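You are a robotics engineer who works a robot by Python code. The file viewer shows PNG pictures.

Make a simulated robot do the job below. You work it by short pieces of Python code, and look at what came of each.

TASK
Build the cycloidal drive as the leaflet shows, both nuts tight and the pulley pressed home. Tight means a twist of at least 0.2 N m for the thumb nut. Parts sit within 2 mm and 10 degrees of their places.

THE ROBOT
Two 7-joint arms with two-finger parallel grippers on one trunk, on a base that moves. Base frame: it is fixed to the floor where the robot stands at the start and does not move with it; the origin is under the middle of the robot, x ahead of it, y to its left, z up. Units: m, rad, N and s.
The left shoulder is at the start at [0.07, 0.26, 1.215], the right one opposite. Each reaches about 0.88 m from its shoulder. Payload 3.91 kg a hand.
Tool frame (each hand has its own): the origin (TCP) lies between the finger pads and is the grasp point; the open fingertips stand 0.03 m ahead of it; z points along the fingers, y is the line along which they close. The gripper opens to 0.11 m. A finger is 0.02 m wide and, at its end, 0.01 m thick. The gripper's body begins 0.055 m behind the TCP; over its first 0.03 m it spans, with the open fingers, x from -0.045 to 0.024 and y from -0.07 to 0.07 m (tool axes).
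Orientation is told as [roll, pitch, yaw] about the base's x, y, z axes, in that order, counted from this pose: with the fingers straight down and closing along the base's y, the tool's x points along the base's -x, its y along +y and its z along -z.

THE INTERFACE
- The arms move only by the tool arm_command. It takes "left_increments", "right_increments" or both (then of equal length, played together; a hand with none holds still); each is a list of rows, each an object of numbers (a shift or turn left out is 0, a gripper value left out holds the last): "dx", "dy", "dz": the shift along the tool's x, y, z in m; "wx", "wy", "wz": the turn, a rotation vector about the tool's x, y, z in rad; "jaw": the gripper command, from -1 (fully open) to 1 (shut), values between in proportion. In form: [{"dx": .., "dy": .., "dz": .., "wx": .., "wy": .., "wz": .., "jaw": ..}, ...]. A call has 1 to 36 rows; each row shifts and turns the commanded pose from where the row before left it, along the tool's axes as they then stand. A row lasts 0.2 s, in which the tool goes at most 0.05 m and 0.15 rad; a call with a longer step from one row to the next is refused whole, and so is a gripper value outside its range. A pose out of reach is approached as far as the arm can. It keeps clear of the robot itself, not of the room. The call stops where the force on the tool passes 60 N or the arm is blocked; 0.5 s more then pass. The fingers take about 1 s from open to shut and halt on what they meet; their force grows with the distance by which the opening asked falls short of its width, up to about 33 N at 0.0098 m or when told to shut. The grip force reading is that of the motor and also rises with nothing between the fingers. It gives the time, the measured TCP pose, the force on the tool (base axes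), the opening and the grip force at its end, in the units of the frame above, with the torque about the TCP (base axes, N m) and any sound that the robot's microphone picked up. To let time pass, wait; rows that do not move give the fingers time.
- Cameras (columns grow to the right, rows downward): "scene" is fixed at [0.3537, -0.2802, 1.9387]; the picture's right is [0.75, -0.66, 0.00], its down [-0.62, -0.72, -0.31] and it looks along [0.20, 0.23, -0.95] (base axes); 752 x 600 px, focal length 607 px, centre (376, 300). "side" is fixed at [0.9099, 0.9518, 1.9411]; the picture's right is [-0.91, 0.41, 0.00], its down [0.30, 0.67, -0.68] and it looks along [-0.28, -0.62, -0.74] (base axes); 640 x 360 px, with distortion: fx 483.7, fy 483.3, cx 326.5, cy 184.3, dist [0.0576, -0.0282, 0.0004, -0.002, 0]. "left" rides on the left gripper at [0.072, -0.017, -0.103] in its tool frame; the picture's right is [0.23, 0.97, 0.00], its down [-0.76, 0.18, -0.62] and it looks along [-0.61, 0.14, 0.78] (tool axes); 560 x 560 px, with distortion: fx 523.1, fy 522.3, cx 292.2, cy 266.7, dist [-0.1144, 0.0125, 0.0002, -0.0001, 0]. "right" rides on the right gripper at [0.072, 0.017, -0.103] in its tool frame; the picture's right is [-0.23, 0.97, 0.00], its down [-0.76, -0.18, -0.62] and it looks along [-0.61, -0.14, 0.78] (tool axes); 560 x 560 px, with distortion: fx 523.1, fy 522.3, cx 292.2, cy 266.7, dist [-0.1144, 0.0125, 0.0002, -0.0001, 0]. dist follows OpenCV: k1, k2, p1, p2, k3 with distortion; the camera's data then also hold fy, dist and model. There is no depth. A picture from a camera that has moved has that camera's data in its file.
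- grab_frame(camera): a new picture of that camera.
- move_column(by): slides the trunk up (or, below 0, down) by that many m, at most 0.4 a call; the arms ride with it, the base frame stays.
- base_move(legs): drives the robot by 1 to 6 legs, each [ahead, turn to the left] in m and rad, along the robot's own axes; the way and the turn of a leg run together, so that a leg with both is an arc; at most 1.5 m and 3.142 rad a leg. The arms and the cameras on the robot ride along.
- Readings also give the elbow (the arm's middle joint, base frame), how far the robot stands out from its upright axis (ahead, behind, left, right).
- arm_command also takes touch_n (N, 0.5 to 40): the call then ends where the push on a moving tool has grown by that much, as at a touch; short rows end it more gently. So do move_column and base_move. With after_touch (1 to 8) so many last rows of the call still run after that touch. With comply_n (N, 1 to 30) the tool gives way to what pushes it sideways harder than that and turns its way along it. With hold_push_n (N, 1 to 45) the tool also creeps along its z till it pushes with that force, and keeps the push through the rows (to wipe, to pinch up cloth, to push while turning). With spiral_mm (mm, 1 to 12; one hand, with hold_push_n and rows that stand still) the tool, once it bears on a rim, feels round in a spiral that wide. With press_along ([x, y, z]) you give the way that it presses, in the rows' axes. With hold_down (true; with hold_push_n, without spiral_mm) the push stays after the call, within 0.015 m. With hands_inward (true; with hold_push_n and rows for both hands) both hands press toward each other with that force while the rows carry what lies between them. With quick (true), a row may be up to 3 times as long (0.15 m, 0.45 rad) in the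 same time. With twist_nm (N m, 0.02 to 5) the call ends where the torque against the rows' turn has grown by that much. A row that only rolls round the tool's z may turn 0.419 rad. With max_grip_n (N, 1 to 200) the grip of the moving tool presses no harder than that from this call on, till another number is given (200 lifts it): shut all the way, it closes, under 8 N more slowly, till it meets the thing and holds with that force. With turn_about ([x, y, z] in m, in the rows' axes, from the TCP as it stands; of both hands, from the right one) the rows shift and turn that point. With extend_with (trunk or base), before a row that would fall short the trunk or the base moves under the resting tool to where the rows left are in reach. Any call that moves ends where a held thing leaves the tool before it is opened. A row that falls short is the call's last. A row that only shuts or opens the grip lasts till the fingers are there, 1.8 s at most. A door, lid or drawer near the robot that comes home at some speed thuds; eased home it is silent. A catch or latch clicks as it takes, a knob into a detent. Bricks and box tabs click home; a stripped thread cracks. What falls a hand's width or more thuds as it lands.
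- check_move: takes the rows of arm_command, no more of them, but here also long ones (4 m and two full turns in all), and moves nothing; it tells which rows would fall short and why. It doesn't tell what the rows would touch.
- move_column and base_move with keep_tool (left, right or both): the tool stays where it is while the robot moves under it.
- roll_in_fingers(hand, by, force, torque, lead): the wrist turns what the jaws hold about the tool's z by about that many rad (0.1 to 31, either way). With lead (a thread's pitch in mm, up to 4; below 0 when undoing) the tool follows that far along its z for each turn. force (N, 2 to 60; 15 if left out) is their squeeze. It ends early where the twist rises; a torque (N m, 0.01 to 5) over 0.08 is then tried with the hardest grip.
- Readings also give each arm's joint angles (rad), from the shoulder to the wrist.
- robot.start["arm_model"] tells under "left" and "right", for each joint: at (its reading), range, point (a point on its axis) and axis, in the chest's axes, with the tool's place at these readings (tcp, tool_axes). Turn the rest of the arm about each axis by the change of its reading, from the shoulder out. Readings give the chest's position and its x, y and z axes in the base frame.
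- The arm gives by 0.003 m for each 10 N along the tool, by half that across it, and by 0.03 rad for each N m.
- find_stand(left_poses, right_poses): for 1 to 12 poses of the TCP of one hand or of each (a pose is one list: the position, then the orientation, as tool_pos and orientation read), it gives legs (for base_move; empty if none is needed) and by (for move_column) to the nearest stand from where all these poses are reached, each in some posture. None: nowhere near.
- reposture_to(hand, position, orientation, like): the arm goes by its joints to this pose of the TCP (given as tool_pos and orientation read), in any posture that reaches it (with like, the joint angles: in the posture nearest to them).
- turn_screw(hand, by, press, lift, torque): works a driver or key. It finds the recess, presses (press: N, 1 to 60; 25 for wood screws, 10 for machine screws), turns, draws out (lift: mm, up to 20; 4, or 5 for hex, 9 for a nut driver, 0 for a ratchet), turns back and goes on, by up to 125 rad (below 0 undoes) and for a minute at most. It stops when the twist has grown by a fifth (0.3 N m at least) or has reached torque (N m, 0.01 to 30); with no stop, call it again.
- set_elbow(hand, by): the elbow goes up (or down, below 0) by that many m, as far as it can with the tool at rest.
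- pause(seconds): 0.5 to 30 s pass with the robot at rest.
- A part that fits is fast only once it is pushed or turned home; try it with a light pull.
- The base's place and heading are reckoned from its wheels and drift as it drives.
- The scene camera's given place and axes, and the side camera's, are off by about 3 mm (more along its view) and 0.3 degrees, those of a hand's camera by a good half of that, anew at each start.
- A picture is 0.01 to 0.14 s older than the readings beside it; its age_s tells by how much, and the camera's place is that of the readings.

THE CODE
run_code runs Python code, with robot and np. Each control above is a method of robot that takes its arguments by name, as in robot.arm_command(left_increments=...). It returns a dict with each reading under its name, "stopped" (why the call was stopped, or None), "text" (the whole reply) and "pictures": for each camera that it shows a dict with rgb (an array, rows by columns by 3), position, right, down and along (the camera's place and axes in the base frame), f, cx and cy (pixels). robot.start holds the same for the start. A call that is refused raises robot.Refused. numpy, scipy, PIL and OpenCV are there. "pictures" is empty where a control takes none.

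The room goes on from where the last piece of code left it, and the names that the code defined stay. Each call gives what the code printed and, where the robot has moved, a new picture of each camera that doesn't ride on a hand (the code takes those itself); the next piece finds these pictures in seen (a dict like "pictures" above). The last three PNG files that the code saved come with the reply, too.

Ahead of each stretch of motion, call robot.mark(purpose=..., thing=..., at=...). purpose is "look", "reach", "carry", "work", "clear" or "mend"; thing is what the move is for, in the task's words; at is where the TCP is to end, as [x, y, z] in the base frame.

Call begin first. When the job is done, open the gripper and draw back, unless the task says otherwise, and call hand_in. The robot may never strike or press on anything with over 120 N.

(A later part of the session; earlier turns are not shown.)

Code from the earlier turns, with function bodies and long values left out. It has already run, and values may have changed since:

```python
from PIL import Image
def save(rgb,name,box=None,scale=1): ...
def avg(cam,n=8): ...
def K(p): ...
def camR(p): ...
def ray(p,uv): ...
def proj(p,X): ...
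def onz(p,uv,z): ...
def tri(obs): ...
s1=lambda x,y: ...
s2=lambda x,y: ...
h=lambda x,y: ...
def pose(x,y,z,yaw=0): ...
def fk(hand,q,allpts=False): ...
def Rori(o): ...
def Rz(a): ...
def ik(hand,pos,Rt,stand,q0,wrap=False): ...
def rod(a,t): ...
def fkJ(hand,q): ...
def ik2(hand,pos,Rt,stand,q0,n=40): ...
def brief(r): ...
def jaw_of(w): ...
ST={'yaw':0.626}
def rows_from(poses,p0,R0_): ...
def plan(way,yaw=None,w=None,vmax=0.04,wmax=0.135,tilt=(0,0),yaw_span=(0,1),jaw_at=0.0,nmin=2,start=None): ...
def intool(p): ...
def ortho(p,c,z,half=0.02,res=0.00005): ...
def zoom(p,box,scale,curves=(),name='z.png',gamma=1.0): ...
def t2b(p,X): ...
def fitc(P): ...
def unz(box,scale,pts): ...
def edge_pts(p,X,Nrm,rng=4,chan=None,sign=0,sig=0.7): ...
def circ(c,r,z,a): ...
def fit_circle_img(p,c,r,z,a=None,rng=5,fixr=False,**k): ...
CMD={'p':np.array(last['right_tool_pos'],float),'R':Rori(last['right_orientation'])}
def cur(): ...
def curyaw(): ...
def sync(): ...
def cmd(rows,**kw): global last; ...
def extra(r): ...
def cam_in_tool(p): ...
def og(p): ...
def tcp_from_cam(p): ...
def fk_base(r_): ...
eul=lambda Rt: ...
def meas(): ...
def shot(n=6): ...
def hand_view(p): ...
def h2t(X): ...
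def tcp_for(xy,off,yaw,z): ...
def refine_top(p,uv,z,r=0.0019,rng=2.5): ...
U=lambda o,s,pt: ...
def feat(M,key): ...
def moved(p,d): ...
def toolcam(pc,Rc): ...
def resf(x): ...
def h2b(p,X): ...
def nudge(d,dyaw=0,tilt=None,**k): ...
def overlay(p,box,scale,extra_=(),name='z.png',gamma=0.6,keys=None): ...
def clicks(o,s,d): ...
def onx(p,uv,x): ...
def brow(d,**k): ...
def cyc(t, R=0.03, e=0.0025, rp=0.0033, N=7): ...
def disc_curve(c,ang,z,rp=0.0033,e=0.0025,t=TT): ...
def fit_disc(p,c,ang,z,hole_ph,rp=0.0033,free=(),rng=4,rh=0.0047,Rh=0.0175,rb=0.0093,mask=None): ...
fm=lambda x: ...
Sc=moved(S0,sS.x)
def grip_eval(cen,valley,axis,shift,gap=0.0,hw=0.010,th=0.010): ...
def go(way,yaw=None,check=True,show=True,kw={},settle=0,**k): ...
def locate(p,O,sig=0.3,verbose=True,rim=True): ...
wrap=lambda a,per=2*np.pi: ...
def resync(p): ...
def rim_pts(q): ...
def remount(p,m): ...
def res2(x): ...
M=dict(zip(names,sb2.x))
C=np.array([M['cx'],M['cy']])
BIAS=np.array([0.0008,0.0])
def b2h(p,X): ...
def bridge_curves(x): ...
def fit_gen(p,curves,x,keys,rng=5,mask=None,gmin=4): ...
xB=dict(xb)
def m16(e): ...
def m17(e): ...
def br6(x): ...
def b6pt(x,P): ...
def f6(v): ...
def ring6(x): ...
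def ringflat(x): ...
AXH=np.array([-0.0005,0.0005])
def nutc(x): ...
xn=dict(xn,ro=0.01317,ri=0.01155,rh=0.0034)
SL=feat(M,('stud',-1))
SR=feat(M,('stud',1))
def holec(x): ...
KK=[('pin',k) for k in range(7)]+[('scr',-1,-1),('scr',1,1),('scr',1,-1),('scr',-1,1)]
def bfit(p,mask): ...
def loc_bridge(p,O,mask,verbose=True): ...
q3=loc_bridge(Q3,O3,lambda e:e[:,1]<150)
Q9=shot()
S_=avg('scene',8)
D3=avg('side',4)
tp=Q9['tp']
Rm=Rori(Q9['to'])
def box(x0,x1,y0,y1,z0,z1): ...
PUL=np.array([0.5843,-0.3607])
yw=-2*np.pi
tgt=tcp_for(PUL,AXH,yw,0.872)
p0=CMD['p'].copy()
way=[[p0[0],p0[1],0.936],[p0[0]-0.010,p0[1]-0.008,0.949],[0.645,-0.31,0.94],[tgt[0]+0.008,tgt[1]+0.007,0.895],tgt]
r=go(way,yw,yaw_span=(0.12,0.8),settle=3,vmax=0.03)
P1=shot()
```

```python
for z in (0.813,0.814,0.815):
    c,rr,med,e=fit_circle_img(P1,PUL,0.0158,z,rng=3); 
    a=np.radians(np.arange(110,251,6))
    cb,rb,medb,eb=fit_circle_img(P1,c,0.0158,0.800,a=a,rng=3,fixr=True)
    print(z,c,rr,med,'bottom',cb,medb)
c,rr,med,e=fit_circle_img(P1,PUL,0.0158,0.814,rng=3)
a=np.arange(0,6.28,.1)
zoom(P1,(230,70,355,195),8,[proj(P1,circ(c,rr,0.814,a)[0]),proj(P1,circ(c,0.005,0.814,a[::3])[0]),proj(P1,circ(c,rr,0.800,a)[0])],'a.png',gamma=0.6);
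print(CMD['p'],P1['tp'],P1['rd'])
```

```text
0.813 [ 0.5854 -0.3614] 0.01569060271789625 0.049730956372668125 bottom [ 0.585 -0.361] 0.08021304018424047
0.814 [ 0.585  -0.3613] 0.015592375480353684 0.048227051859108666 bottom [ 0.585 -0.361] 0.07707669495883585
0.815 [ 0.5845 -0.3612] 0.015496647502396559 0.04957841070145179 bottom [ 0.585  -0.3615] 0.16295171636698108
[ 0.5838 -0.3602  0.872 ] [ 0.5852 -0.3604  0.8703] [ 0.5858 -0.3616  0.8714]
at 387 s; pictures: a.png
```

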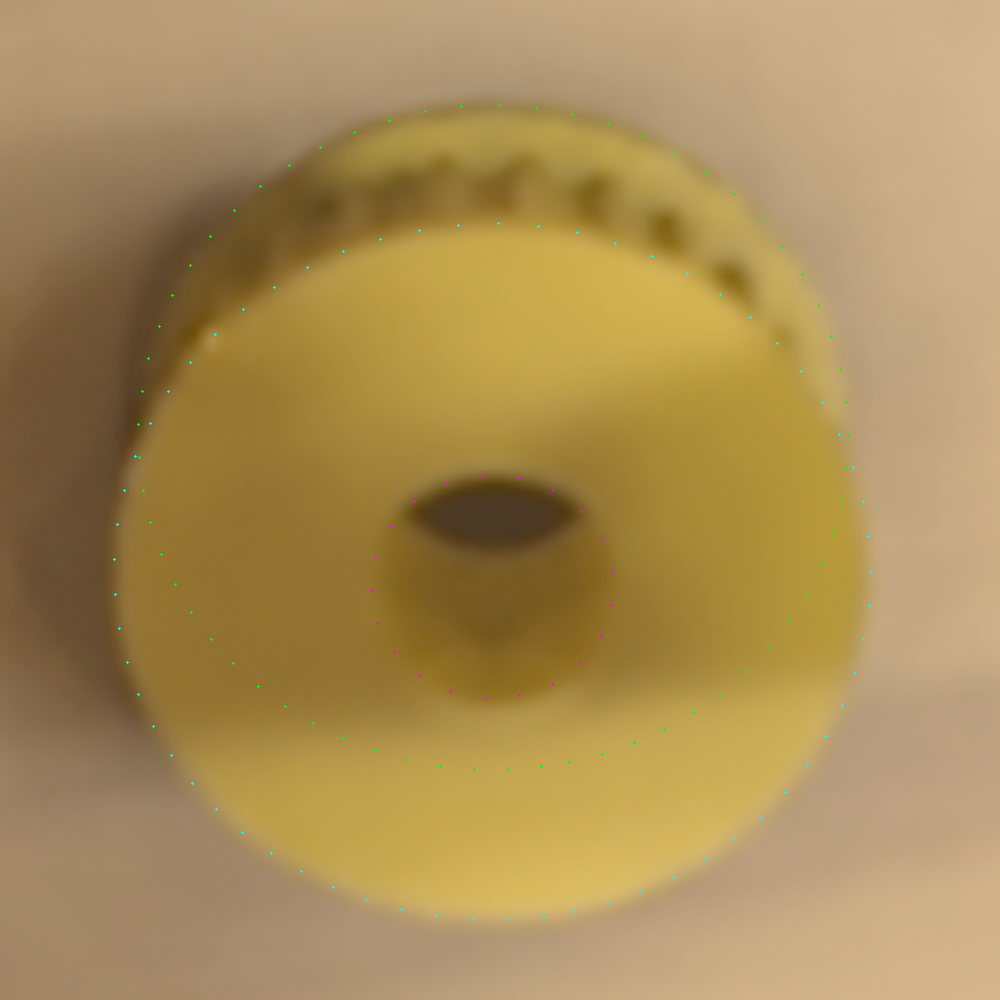

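```python
t=tcp_for(c+[0.0002,0],AXH,yw,0.8326)
t[:2]+=(CMD['p']-P1['tp'])[:2]
robot.mark(purpose='reach',thing='pulley',at=t.tolist())
r=go([[t[0],t[1],0.85],t],yw,vmax=0.015,settle=1)
r=cmd([{'jaw':1.0}],max_grip_n=200); brief(r); extra(r)
P2=shot(); print(P2['tp'],P2['to'])
hv=hand_view(P2); a=np.r_[np.radians(np.arange(-50,51,5)),np.radians(np.arange(130,231,5))]
for z in (-0.0175,-0.0185,-0.0195):
    c_,r_,med,e=fit_circle_img(hv,[0,0.0005],0.0156,z,a=a,rng=5); ch,rh,medh,eh=fit_circle_img(hv,c_,0.005,z,rng=2); print(z,c_,r_,med,ch,rh,medh)
a=np.arange(0,6.28,.1)
c_,r_,med,e=fit_circle_img(hv,[0,0.0005],0.0156,-0.0185,a=np.r_[np.radians(np.arange(-50,51,5)),np.radians(np.arange(130,231,5))],rng=5)
zoom(P2,(190,110,400,290),5,[proj(hv,circ(c_,r_,-0.0185,a)[0]),proj(hv,circ(c_,0.005,-0.0185,a[::3])[0]),proj(hv,circ(c_,r_,-0.0325,a)[0])],'a.png',gamma=0.6);
```

```text
{'stopped': None, 'time_s': 388.5, 'right_tool_pos': [0.585, -0.3616, 0.8323], 'right_orientation': [0.002, 0.003, 0.005], 'right_ft_force': [0.2, -0.1, -0.1], 'right_torque': [0.03, 0.01, 0.0], 'right_width': 0.0461, 'right_finger_force': 0.1, 'right_joint angles': [-0.161, 1.477, -1.513, 1.206, 0.106, 0.271, 2.217], 'right_elbow': [0.5361, -0.2551, 1.3137]}
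err mm [ 1.74 -1.02 -0.3 ] rows 6
{'stopped': None, 'time_s': 389.5, 'right_tool_pos': [0.5838, -0.3615, 0.8331], 'right_orientation': [0.002, 0.003, 0.005], 'right_ft_force': [0.1, 0.2, -0.7], 'right_torque': [0.0, -0.03, -0.01], 'right_width': 0.0289, 'right_finger_force': 33.3, 'right_joint angles': [-0.164, 1.478, -1.513, 1.21, 0.108, 0.269, 2.218], 'right_elbow': [0.5361, -0.2551, 1.3137]}
["right joints allow a turn about the tool's z of: [0.698, -5.236]"]
[ 0.5839 -0.3606  0.833 ] [-0.0009  0.0031  0.0032]
-0.0175 [-0.0005  0.0004] 0.015882946254841445 0.047886059425504904 [-0.0009  0.0007] 0.0052279845034103435 0.050924412128824925
-0.0185 [-0.0011  0.0006] 0.016014660322954618 0.04837920249133043 [-0.0015  0.0009] 0.005272119193203335 0.06522413092652744
-0.0195 [-0.0017  0.0007] 0.016144226731775485 0.057932543192239574 [-0.002   0.0008] 0.005175634179196351 0.09216619395816059
at 389 s; pictures: scene, side, a.png
```

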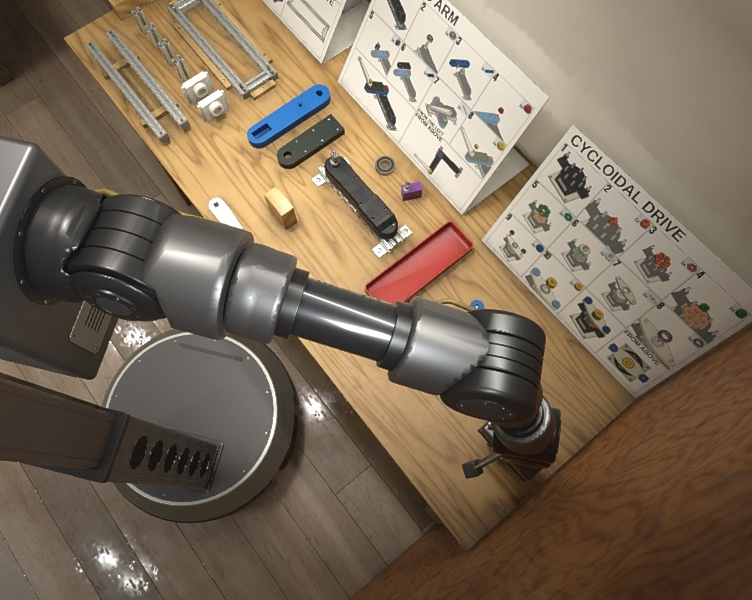

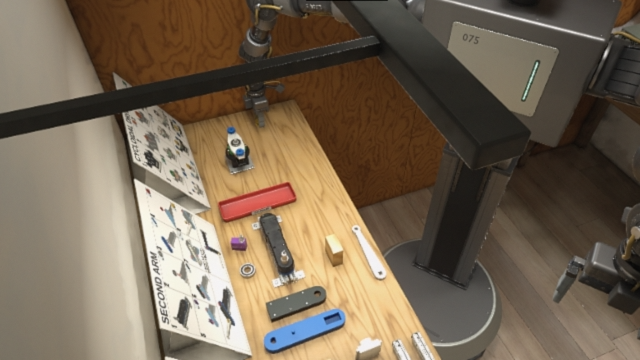

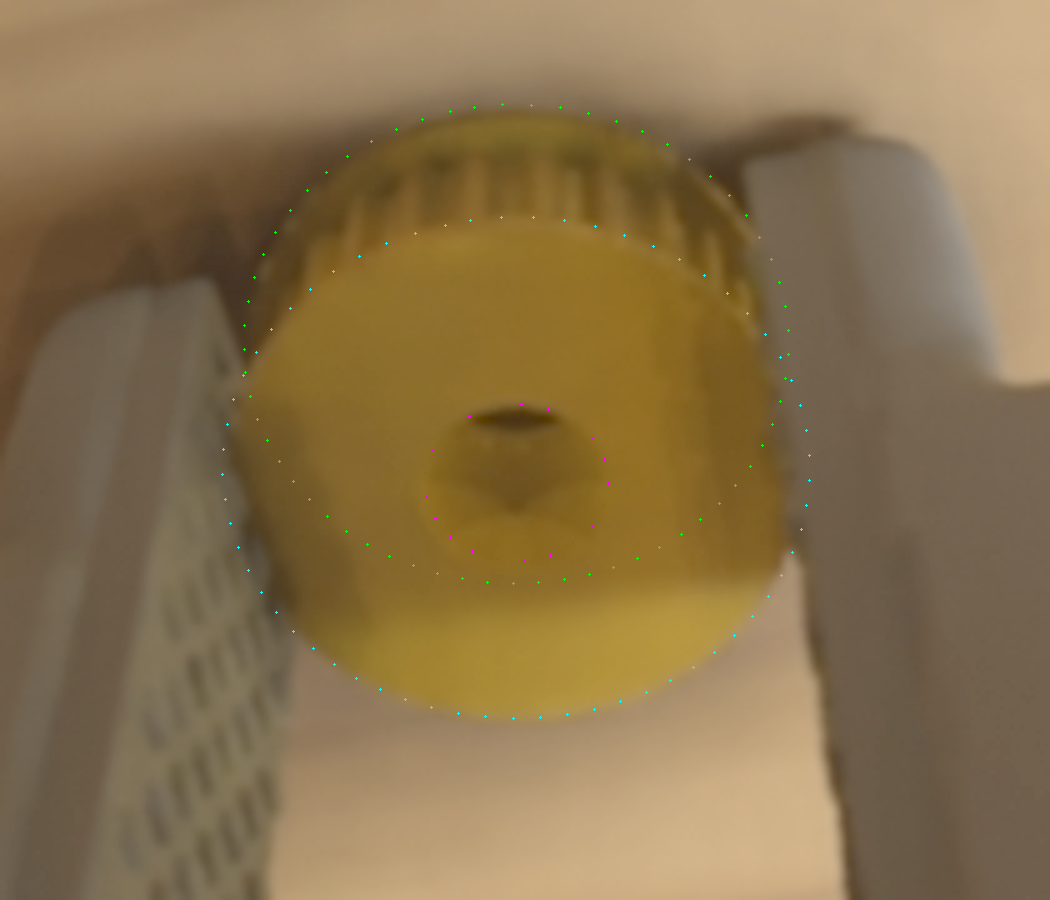

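```python
offP=np.array([-0.0012,0.0006]); zPb=-0.0325
t=tcp_for(C,offP+0.5*np.array(BIAS),yw,0.9035-zPb+0.006)
robot.mark(purpose='carry',thing='pulley',at=t.tolist())
p0=CMD['p'].copy()
way=[[p0[0]+0.001,p0[1]+0.002,0.856],[0.61,-0.32,0.92],[0.66,-0.255,0.957],[t[0]-0.006,t[1]-0.006,0.956],t]
r=go(way,yw,settle=3,vmax=0.035)
P3=shot(); print(P3['tp'],P3['to'])
overlay(P3,(0,0,560,420),2,[proj(P3,bridge_curves(xB)[0])],'a.png');
```

```text
{'stopped': None, 'time_s': 392.1, 'right_tool_pos': [0.7057, -0.2003, 0.9423], 'right_orientation': [0.002, 0.003, 0.005], 'right_ft_force': [-0.7, 0.2, -0.2], 'right_torque': [0.02, -0.02, -0.02], 'right_width': 0.0289, 'right_finger_force': 33.1, 'right_joint angles': [-0.023, 1.669, -0.894, 1.595, -0.654, 0.08, 2.211], 'right_elbow': [0.561, -0.2455, 1.3892]}
err mm [-1.73  0.63  0.3 ] rows 13
[ 0.7066 -0.2001  0.9426] [-0.0001  0.0021  0.0044]
at 392 s; pictures: scene, side, a.png
```

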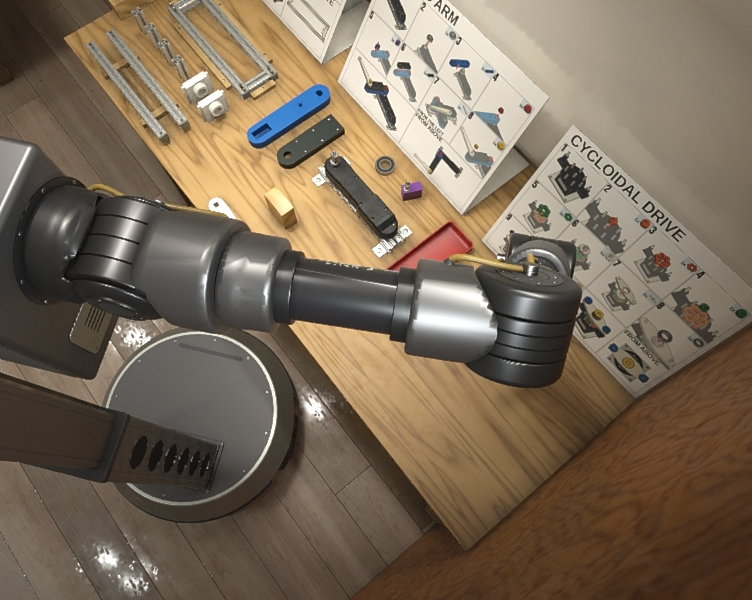

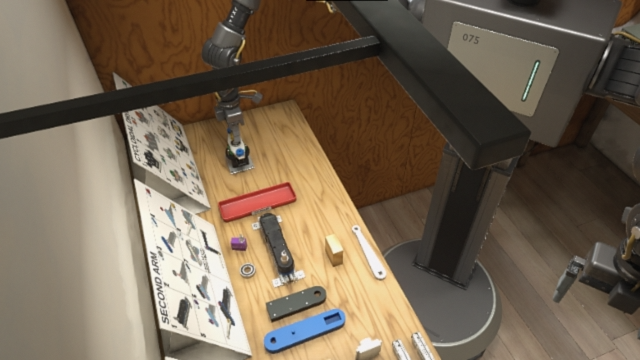

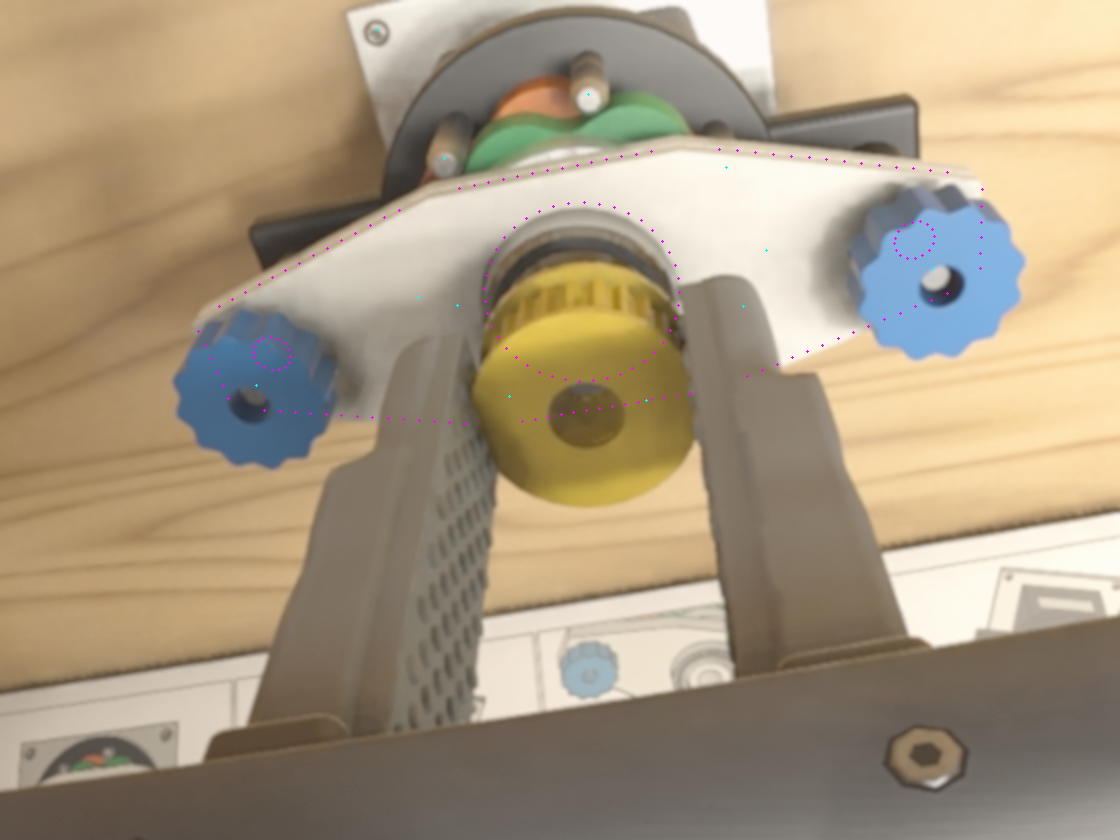

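```python
nf={}
for s_,uv in ((1,(125,201)),(-1,(471,142))):
    c0=onz(P3,[uv],0.9008)[0]; best=None
    for a in np.radians([0,7,15,22]):
        x,cv_=fit_gen(P3,nutc,dict(xn,cx=c0[0],cy=c0[1],z=0.9008,ang=a),['cx','cy','ang'],rng=3)
        if best is None or x['med']<best[0]['med']: best=(x,cv_)
    nf[s_]=best[0]; print(s_,{k:round(float(v),5) for k,v in best[0].items()})
mid=np.mean([[nf[s]['cx'],nf[s]['cy']] for s in nf],0); print('mid',mid,'dist',np.hypot(nf[1]['cx']-nf[-1]['cx'],nf[1]['cy']-nf[-1]['cy']))
for k in KK: print(k,np.round(proj(P3,feat(M,k))[0],1))
zoom(P3,(160,0,340,110),6,[proj(P3,[feat(M,k) for k in KK])],'a.png',gamma=1.0)
hv=hand_view(P3); a=np.r_[np.radians(np.arange(-50,51,5)),np.radians(np.arange(130,231,5))]
for z in (-0.0175,-0.0185,-0.0195):
    c_,r_,med,e=fit_circle_img(hv,[-0.001,0.0005],0.0157,z,a=a,rng=3); ch,rh,medh,eh=fit_circle_img(hv,c_,0.005,z,rng=2)
    cb,rb,medb,eb=fit_circle_img(hv,c_,r_,z-0.014,a=np.radians(np.arange(-45,46,5)),rng=2,fixr=True)
    print(z,np.round(c_*1e3,2),round(r_*1e3,2),round(med,3),np.round(ch*1e3,2),round(rh*1e3,2),round(medh,3),'bottom',np.round(cb*1e3,2))
c_,r_,med,e=fit_circle_img(hv,[-0.001,0.0005],0.0157,-0.0185,a=a,rng=3);a=np.arange(0,6.28,.1)
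zoom(P3,(210,90,380,270),6,[proj(hv,circ(c_,r_,-0.0185,a)[0]),proj(hv,circ(c_,0.005,-0.0185,a[::3])[0]),proj(hv,circ(c_,r_,-0.0325,a)[0])],'b.png',gamma=0.8);
```

```text
1 {'cx': 0.70762, 'cy': -0.25707, 'z': 0.9008, 'ang': 0.42449, 'ro': 0.01317, 'ri': 0.01155, 'rh': 0.0034, 'med': 0.00013}
-1 {'cx': 0.71139, 'cy': -0.14616, 'z': 0.9008, 'ang': 0.14335, 'ro': 0.01317, 'ri': 0.01155, 'rh': 0.0034, 'med': 0.00012}
mid [ 0.7095 -0.2016] dist 0.110970096254156
('pin', 0) [208.7 148.1]
('pin', 1) [254.5 197.9]
('pin', 2) [322.5 199.8]
('pin', 3) [371.1 152.9]
('pin', 4) [362.8  83.5]
('pin', 5) [293.6  46.5]
('pin', 6) [221.8  79. ]
('scr', -1, -1) [366.7 -23. ]
('scr', 1, 1) [228.2 152.3]
('scr', 1, -1) [188.1  14. ]
('scr', -1, 1) [382.8 124.9]
-0.0175 [-0.75  0.54] 15.62 0.038 [-0.88  0.53] 5.23 0.006 bottom [-0.32  0.41]
-0.0185 [-1.36  0.68] 15.74 0.039 [-1.49  0.67] 5.27 0.007 bottom [-0.87  0.53]
-0.0195 [-1.97  0.82] 15.88 0.042 [-2.1   0.82] 5.32 0.006 bottom [-1.43  0.67]
at 392 s; pictures: a.png, b.png
```

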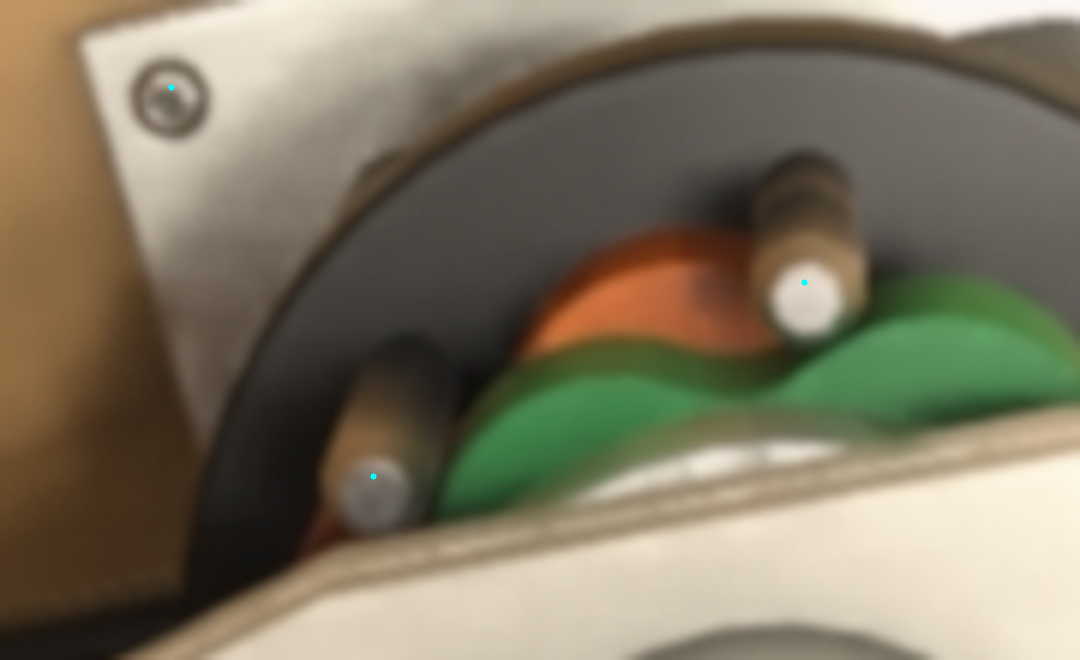

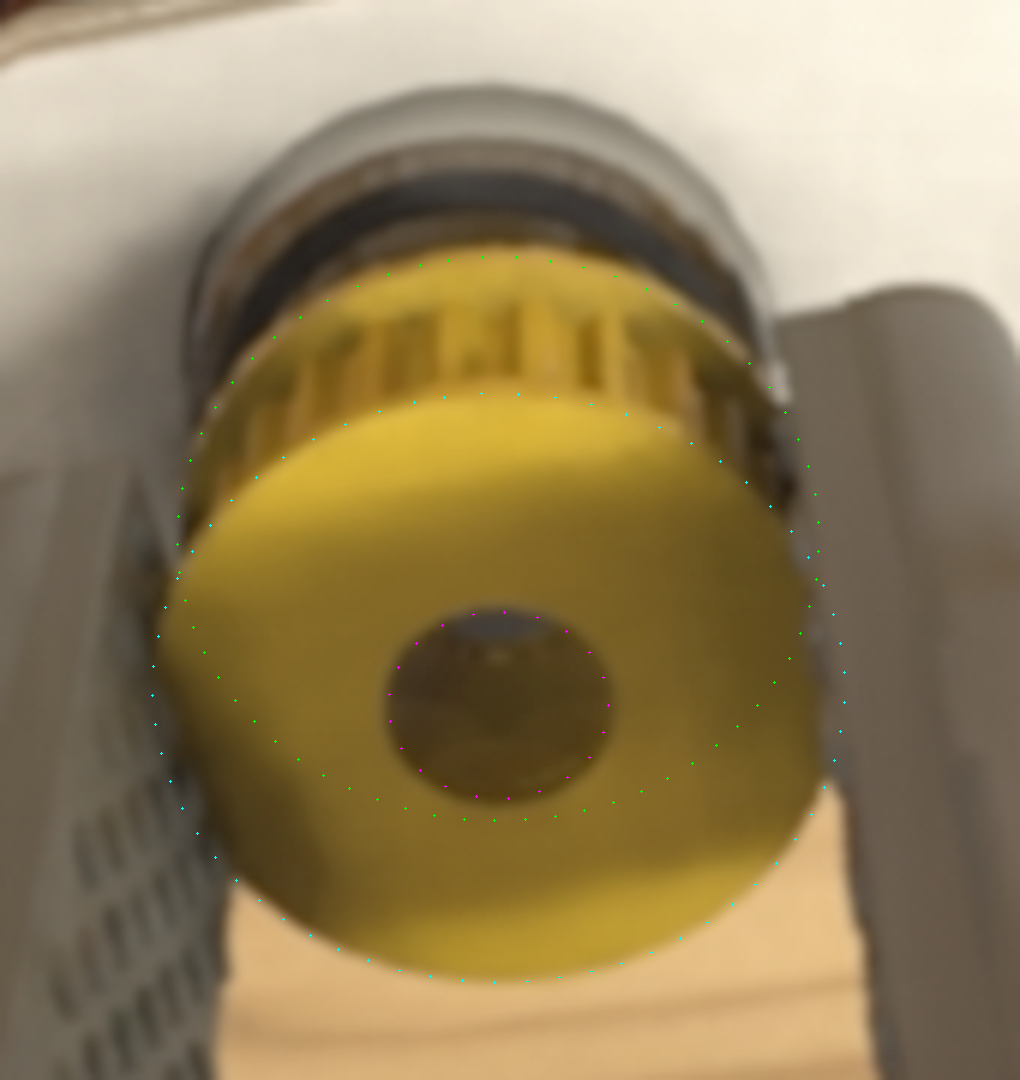

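```python
O=clicks((160,0),6,{('scr',1,-1):(170,98),('pin',5):(806,299),('pin',6):(376,495)})
offP=np.array([-0.0009,0.00055]); zPb=-0.0327
for zn in (0.9005,0.9012):
    O2=dict(O)
    for s_ in (1,-1): O2[('pt',s_*0.055,0,zn)]=proj(P3,[[nf[s_]['cx'],nf[s_]['cy'],0.9008]])[0]
    p3=locate(P3,O2)
    ax=h2b(p3,[[offP[0],offP[1],zPb]])[0]; print('zn',zn,'pulley bottom',ax,'C-ax',(C-ax[:2])*1e3)
zoom(p3,(60,0,540,260),2.3,[proj(p3,bridge_curves(xB)[0]),proj(p3,[feat(M,k) for k in KK]),proj(p3,circ(C,0.016,0.891,a)[0])],'a.png',gamma=0.9);
```

```text
d [-0.5939 -0.0758 -1.5904  0.1717 -0.6038  0.1694] res [ 0.1  0.   0.3  0.1 -0.3  0.  -0.1 -0.1  0.  -0.1] rim 1 
tcp [ 705.9713 -200.1665  941.0555] [0.0001 0.0015 0.0045] cmd [ 707.4317 -200.9307  942.    ] [0. 0. 0.]
zn 0.9005 pulley bottom [ 0.7068 -0.2007  0.9084] C-ax [ 1.4053 -0.8207]
d [-0.6825 -0.0592 -0.8543  0.5789 -0.228  -0.2373] res [ 0.3  0.1  0.2 -0.1 -0.1 -0.3 -0.   0.3 -0.1  0.1] rim 1 
tcp [ 705.8828 -200.1499  941.7916] [0.0005 0.0018 0.0041] cmd [ 707.4317 -200.9307  942.    ] [0. 0. 0.]
zn 0.9012 pulley bottom [ 0.7067 -0.2007  0.9091] C-ax [ 1.5064 -0.8502]
at 392 s; pictures: a.png
```

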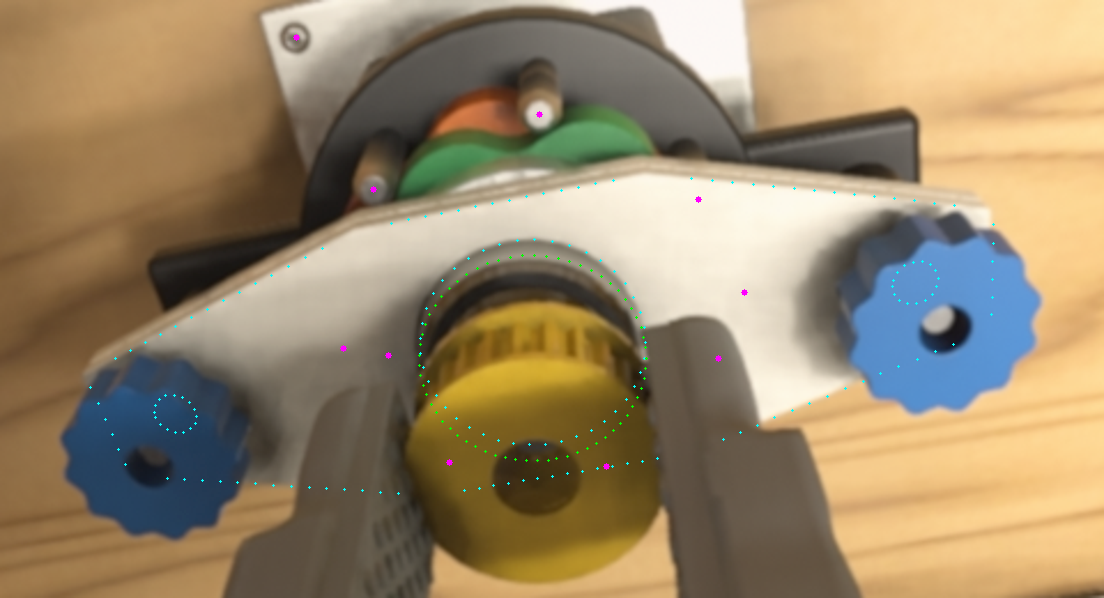

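```python
robot.mark(purpose='carry',thing='pulley',at=[0.7076,-0.201,0.928])
rows=[brow([0.0003,-0.0005,-0.0012]),brow([0.0001,-0.0003,-0.0012])]+[brow([0,0,-0.001])]*17
r=cmd(rows,touch_n=4); brief(r); extra(r)
P4=shot(); print(P4['tp'],P4['to'])
def loc_nuts(p,O={},zn=0.9008,ref=None):
    O2=dict(O)
    for s_ in (1,-1):
        x,cv_=fit_gen(p,nutc,dict(nf[s_],cx=(SR if s_==1 else SL)[0]+0.0007,cy=(SR if s_==1 else SL)[1]),['cx','cy','ang'],rng=4)
        O2[('pt',s_*0.055,0,zn)]=proj(p,[[x['cx'],x['cy'],0.9008]])[0]; print('nut',s_,round(x['cx'],5),round(x['cy'],5),round(x['ang'],3),round(x['med']*1e3,2))
    return locate(p,O2,rim=False)
def inhand(p):
    hv=hand_view(p); a=np.r_[np.radians(np.arange(-50,51,5)),np.radians(np.arange(130,231,5))]
    c_,r_,med,e=fit_circle_img(hv,offP,0.0157,-0.0177,a=a,rng=4); ch,rh,medh,eh=fit_circle_img(hv,c_,0.0052,-0.0177,rng=2)
    print('in hand',np.round(c_*1e3,2),round(r_*1e3,2),round(med,3),np.round(ch*1e3,2),round(rh*1e3,2))
p4=loc_nuts(P4); inhand(P4)
ax=h2b(p4,[[offP[0],offP[1],zPb]])[0]; print('pulley bottom',ax,'C-ax',(C-ax[:2])*1e3)
zoom(p4,(40,0,560,280),2.2,[proj(p4,bridge_curves(xB)[0]),proj(p4,[feat(M,k) for k in KK])],'a.png',gamma=0.9);
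```

```text
{'stopped': "stopped in row 19 (right hand): the force on the tool changed by as much as was asked; the commanded pose now lies on the row's line, as far along as the tool got", 'time_s': 396.7, 'right_tool_pos': [0.7074, -0.2021, 0.9238], 'right_orientation': [0.002, 0.003, 0.005], 'right_ft_force': [-0.7, 0.3, 0.2], 'right_torque': [0.02, 0.0, 0.01], 'right_width': 0.0289, 'right_finger_force': 33.0, 'right_joint angles': [-0.023, 1.62, -0.881, 1.548, -0.668, 0.068, 2.18], 'right_elbow': [0.5611, -0.2443, 1.373]}
["right joints allow a turn about the tool's z of: [0.698, -5.236]", 'heard: snap', "stopped in row 19 (right hand): the force on the tool changed by as much as was asked; the commanded pose now lies on the row's line, as far along as the tool got"]
[ 0.7066 -0.1997  0.9237] [-0.0003  0.0023  0.0029]
nut 1 0.70502 -0.25483 0.428 0.35
nut -1 0.70902 -0.14544 0.15 0.33
d [ 0.8518 -1.3019  0.6135 -0.257  -0.0075  2.4246] res [ 0.   0.1 -0.  -0. ] rim 0 
tcp [ 707.466  -201.0196  924.3436] [-0.0005  0.0023  0.0053] cmd [ 706.5906 -199.7034  923.7112] [-0.0001  0.0025  0.0029]
in hand [-0.86  0.58] 15.65 0.039 [-0.94  0.54] 5.25
pulley bottom [ 0.7083 -0.2016  0.8916] C-ax [-0.0619  0.0512]
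at 397 s; pictures: scene, side, a.png
```

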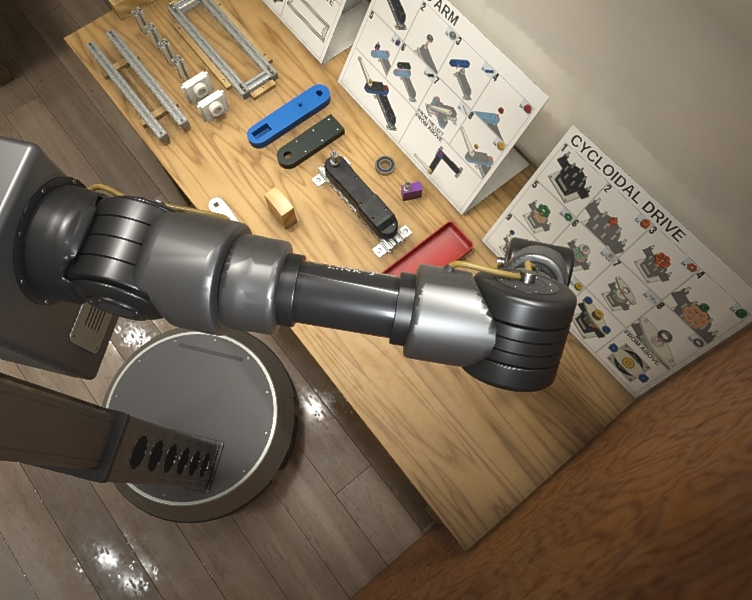

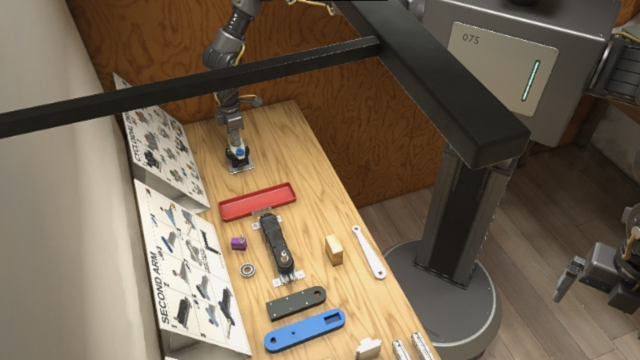

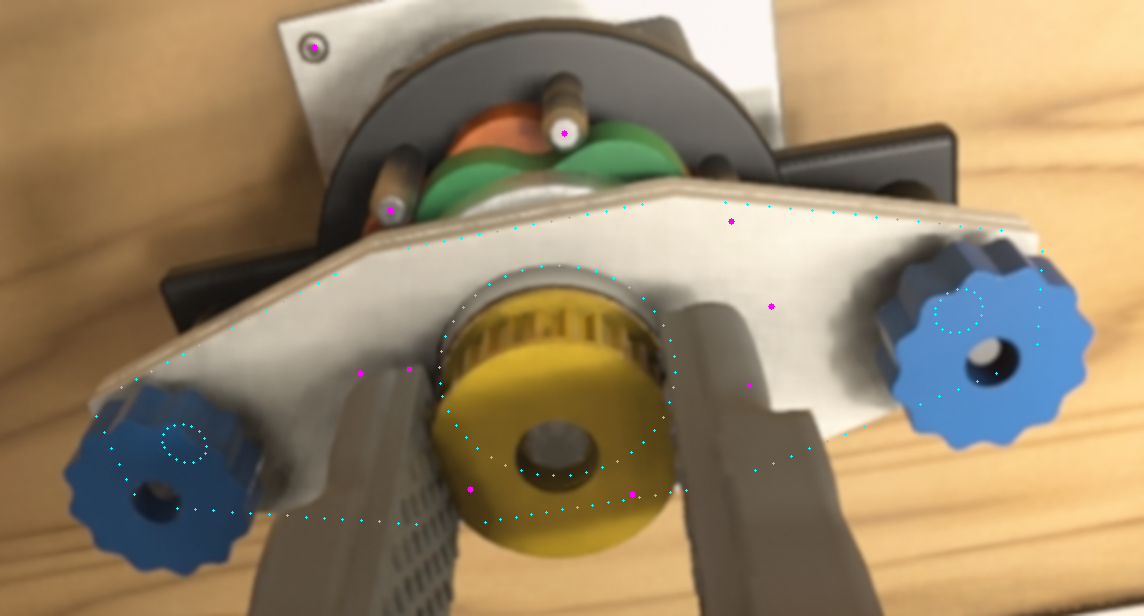

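```python
robot.mark(purpose='work',thing='pulley',at=[0.7075,-0.201,0.9235])
r=cmd([{}]*7,hold_push_n=20); brief(r); extra(r); print(r.get('right_mean force'))
P5=shot(); print(P5['tp'],P5['to'])
p5=loc_nuts(P5); inhand(P5)
ax=h2b(p5,[[offP[0],offP[1],zPb]])[0]; print('pulley bottom',ax,'C-ax',(C-ax[:2])*1e3)
Image.fromarray(np.hstack([zoom(P,(210,90,380,270),3.5,[],None,gamma=0.8) for P in (P4,P5)])).save('a.png')
print(P5.keys())
```

```text
{'stopped': None, 'time_s': 398.4, 'right_tool_pos': [0.7073, -0.2019, 0.9237], 'right_orientation': [-0.004, -0.002, 0.002], 'right_ft_force': [-1.1, -1.0, 19.7], 'right_torque': [0.02, 0.08, 0.03], 'right_width': 0.0289, 'right_finger_force': 33.3, 'right_joint angles': [-0.021, 1.611, -0.878, 1.536, -0.675, 0.066, 2.173], 'right_elbow': [0.5641, -0.2485, 1.3674]}
["right joints allow a turn about the tool's z of: [0.698, -5.061]"]
[-0.88, -1.2, 16.28]
[ 0.7064 -0.2     0.9235] [-0.0032 -0.0019  0.005 ]
nut 1 0.70652 -0.25595 0.656 0.46
nut -1 0.70873 -0.1459 0.149 0.36
d [-0.0256 -0.6247 -0.1152  0.084  -0.0024 -0.7523] res [-0.  -0.  -0.   4.5] rim 0 
tcp [ 706.3609 -200.592   923.3727] [-0.0031 -0.0019  0.0042] cmd [ 706.3865 -199.9673  923.4878] [-0.0032 -0.0019  0.005 ]
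in hand [-0.89  0.6 ] 15.63 0.047 [-0.94  0.54] 5.25
pulley bottom [ 0.7073 -0.2012  0.8907] C-ax [ 0.9054 -0.2903]
dict_keys(['position', 'right', 'down', 'along', 'f', 'cx', 'cy', 'fy', 'dist', 'model', 'age_s', 'rgb', 'tp', 'to', 'w', 'rd'])
at 398 s; pictures: scene, side, a.png
```

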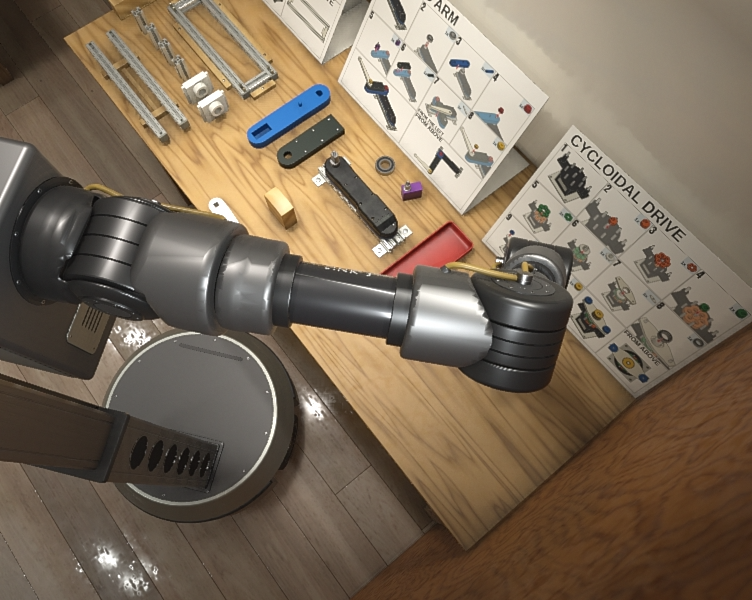

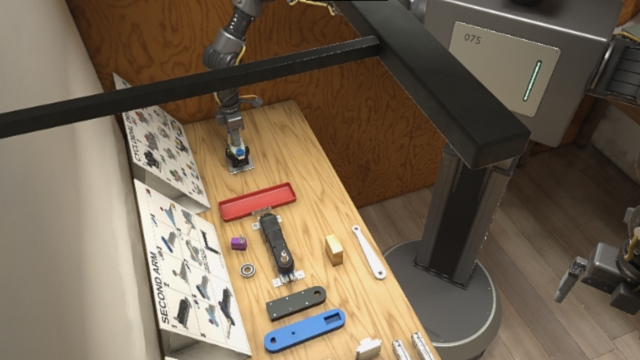

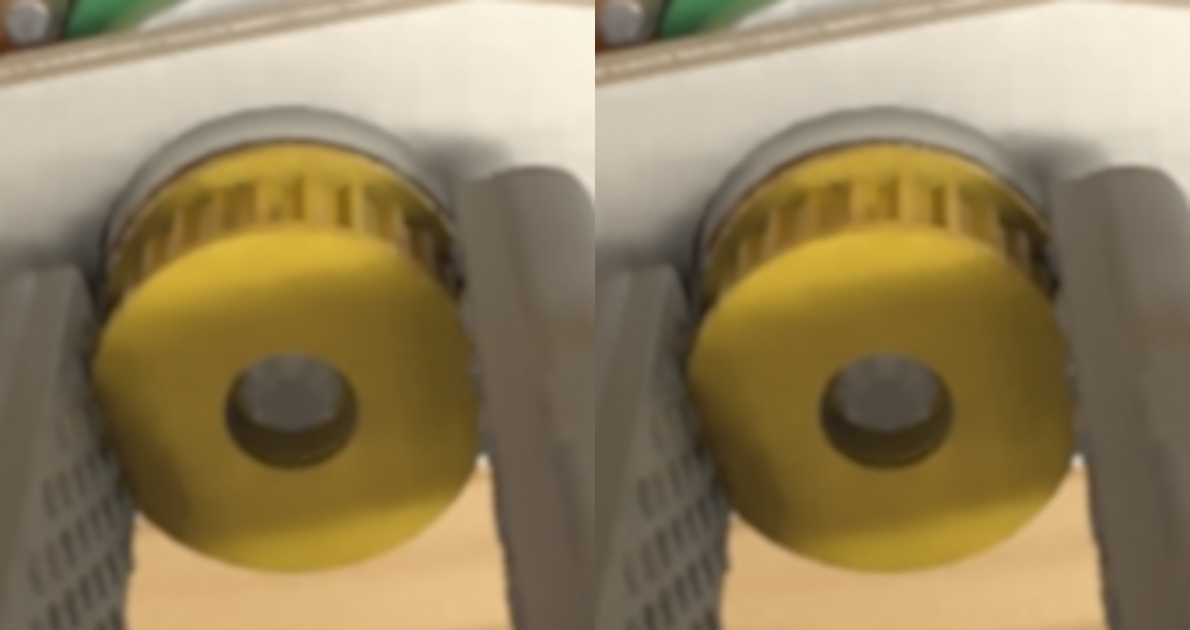

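```python
robot.mark(purpose='work',thing='pulley',at=[0.7075,-0.201,0.9245])
r=robot.pause(seconds=0.5); last=r; print(r.get('right_mean force'), r['right_ft_force'], r['right_tool_pos'])
fz=(r.get('right_mean force') or r['right_ft_force'])[2]
print('fz',fz)
```

```text
[-1.52, -1.01, 19.43] [-1.5, -1.5, 19.8] [0.7073, -0.2019, 0.9237]
fz 19.43
at 399 s; pictures: scene, side
```

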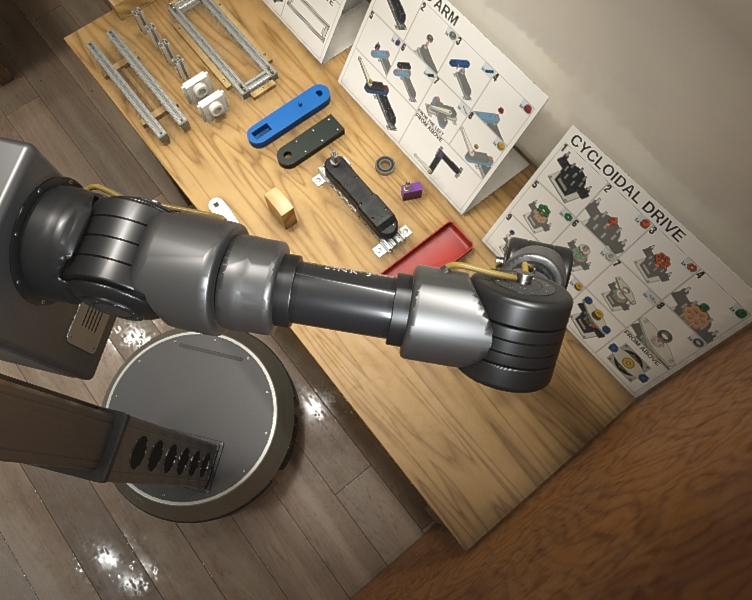

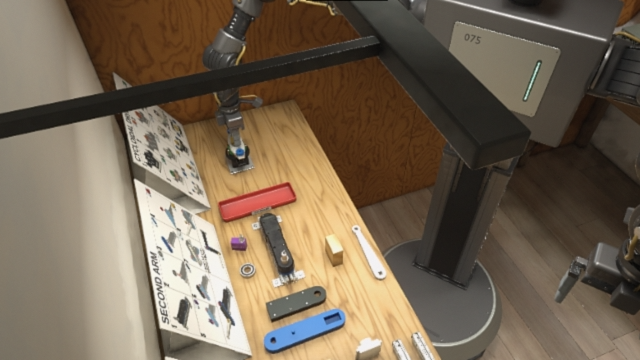

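```python
def fz_of(r): return (r.get('right_mean force') or r['right_ft_force'])[2]
r=cmd([{'dz':-0.0007},{'dz':-0.0007},{},{}]); print(fz_of(r),r['right_ft_force'],r['right_tool_pos']); extra(r)
f=r['right_ft_force'][2]
if f>-2.5:
    d=min(0.0065,(f+4.0)*0.0003); n=max(1,int(np.ceil(d/0.0015)))
    r=cmd([{'dz':-d/n}]*n+[{},{},{}]); print(d,fz_of(r),r['right_ft_force'],r['right_tool_pos']); extra(r)
brief(r)
P6=shot(); print(P6['tp'],P6['to']); inhand(P6)
Image.fromarray(np.hstack([zoom(P,(210,60,380,270),3.5,[],None,gamma=0.8) for P in (P5,P6)])).save('a.png')
```

```text
17.42 [-0.1, -1.4, 17.9] [0.7073, -0.2018, 0.9237]
["right joints allow a turn about the tool's z of: [0.698, -5.061]"]
0.0065 2.66 [1.4, -1.9, 2.9] [0.7074, -0.2018, 0.9238]
["right joints allow a turn about the tool's z of: [0.698, -5.236]"]
{'stopped': None, 'time_s': 401.5, 'right_tool_pos': [0.7074, -0.2018, 0.9238], 'right_orientation': [-0.004, 0.0, 0.002], 'right_ft_force': [1.4, -1.9, 2.9], 'right_torque': [-0.05, -0.06, -0.01], 'right_width': 0.0289, 'right_finger_force': 32.9, 'right_joint angles': [-0.023, 1.62, -0.881, 1.552, -0.667, 0.063, 2.183], 'right_elbow': [0.5637, -0.2445, 1.3744]}
[ 0.7066 -0.2     0.9236] [-0.0016 -0.0009  0.0054]
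in hand [-0.89  0.59] 15.63 0.039 [-0.95  0.54] 5.25
at 402 s; pictures: scene, side, a.png
```

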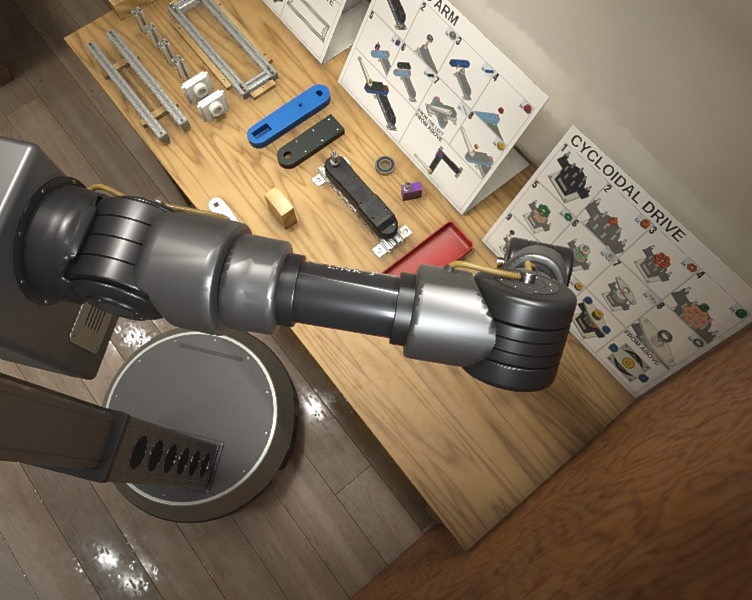

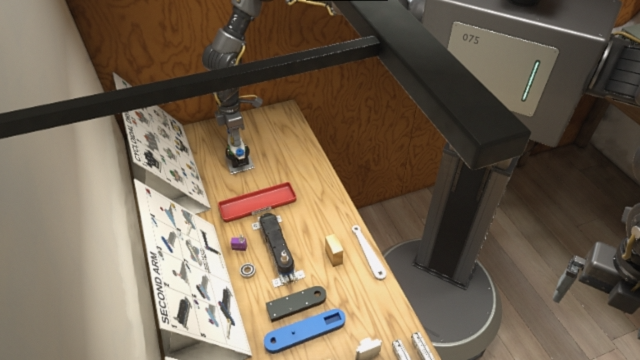

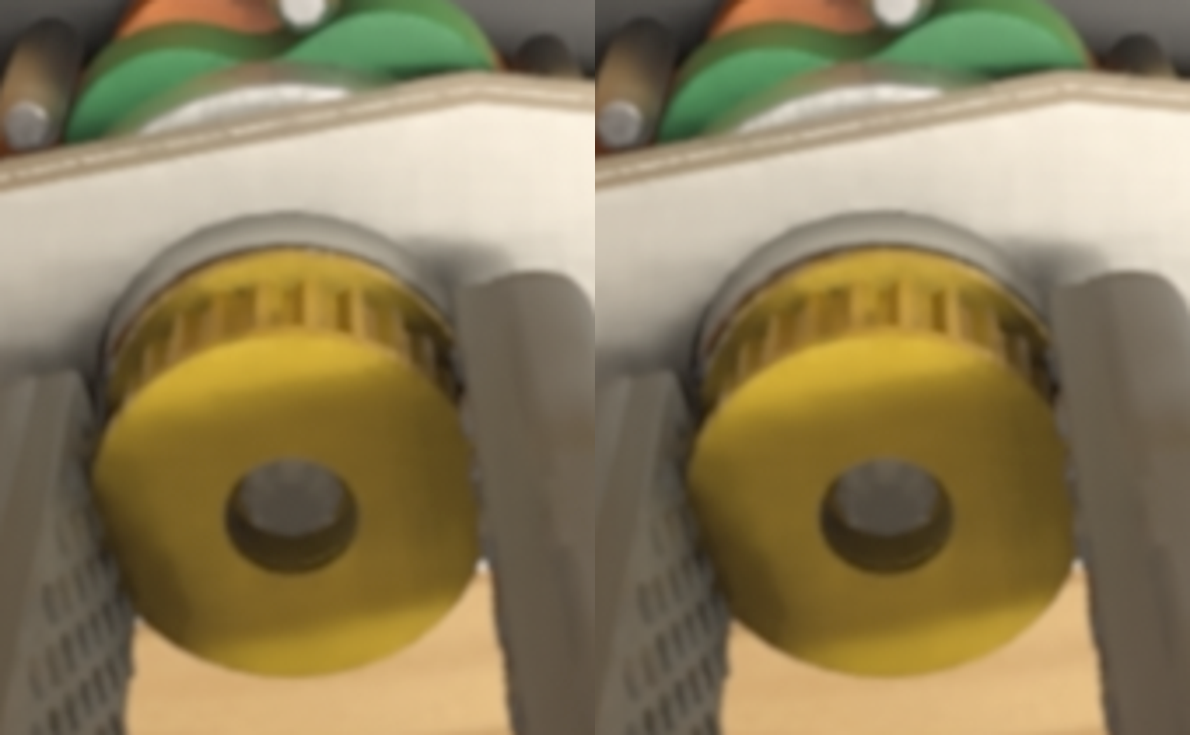

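```python
r=cmd([{'dz':-0.0013}]*2+[{},{},{}]); print(fz_of(r),r['right_ft_force'],r['right_tool_pos']); extra(r)
P7=shot(); print(P7['tp'],P7['to']); inhand(P7)
Image.fromarray(np.hstack([zoom(P,(210,60,380,270),3.5,[],None,gamma=0.8) for P in (P6,P7)])).save('a.png')
```

```text
-1.09 [1.1, -1.6, -0.3] [0.7072, -0.2019, 0.9241]
["right joints allow a turn about the tool's z of: [0.698, -5.236]"]
[ 0.7086 -0.2017  0.9238] [-0.0025  0.0021  0.0044]
in hand [-0.89  0.6 ] 15.63 0.045 [-0.95  0.54] 5.25
at 403 s; pictures: scene, side, a.png
```

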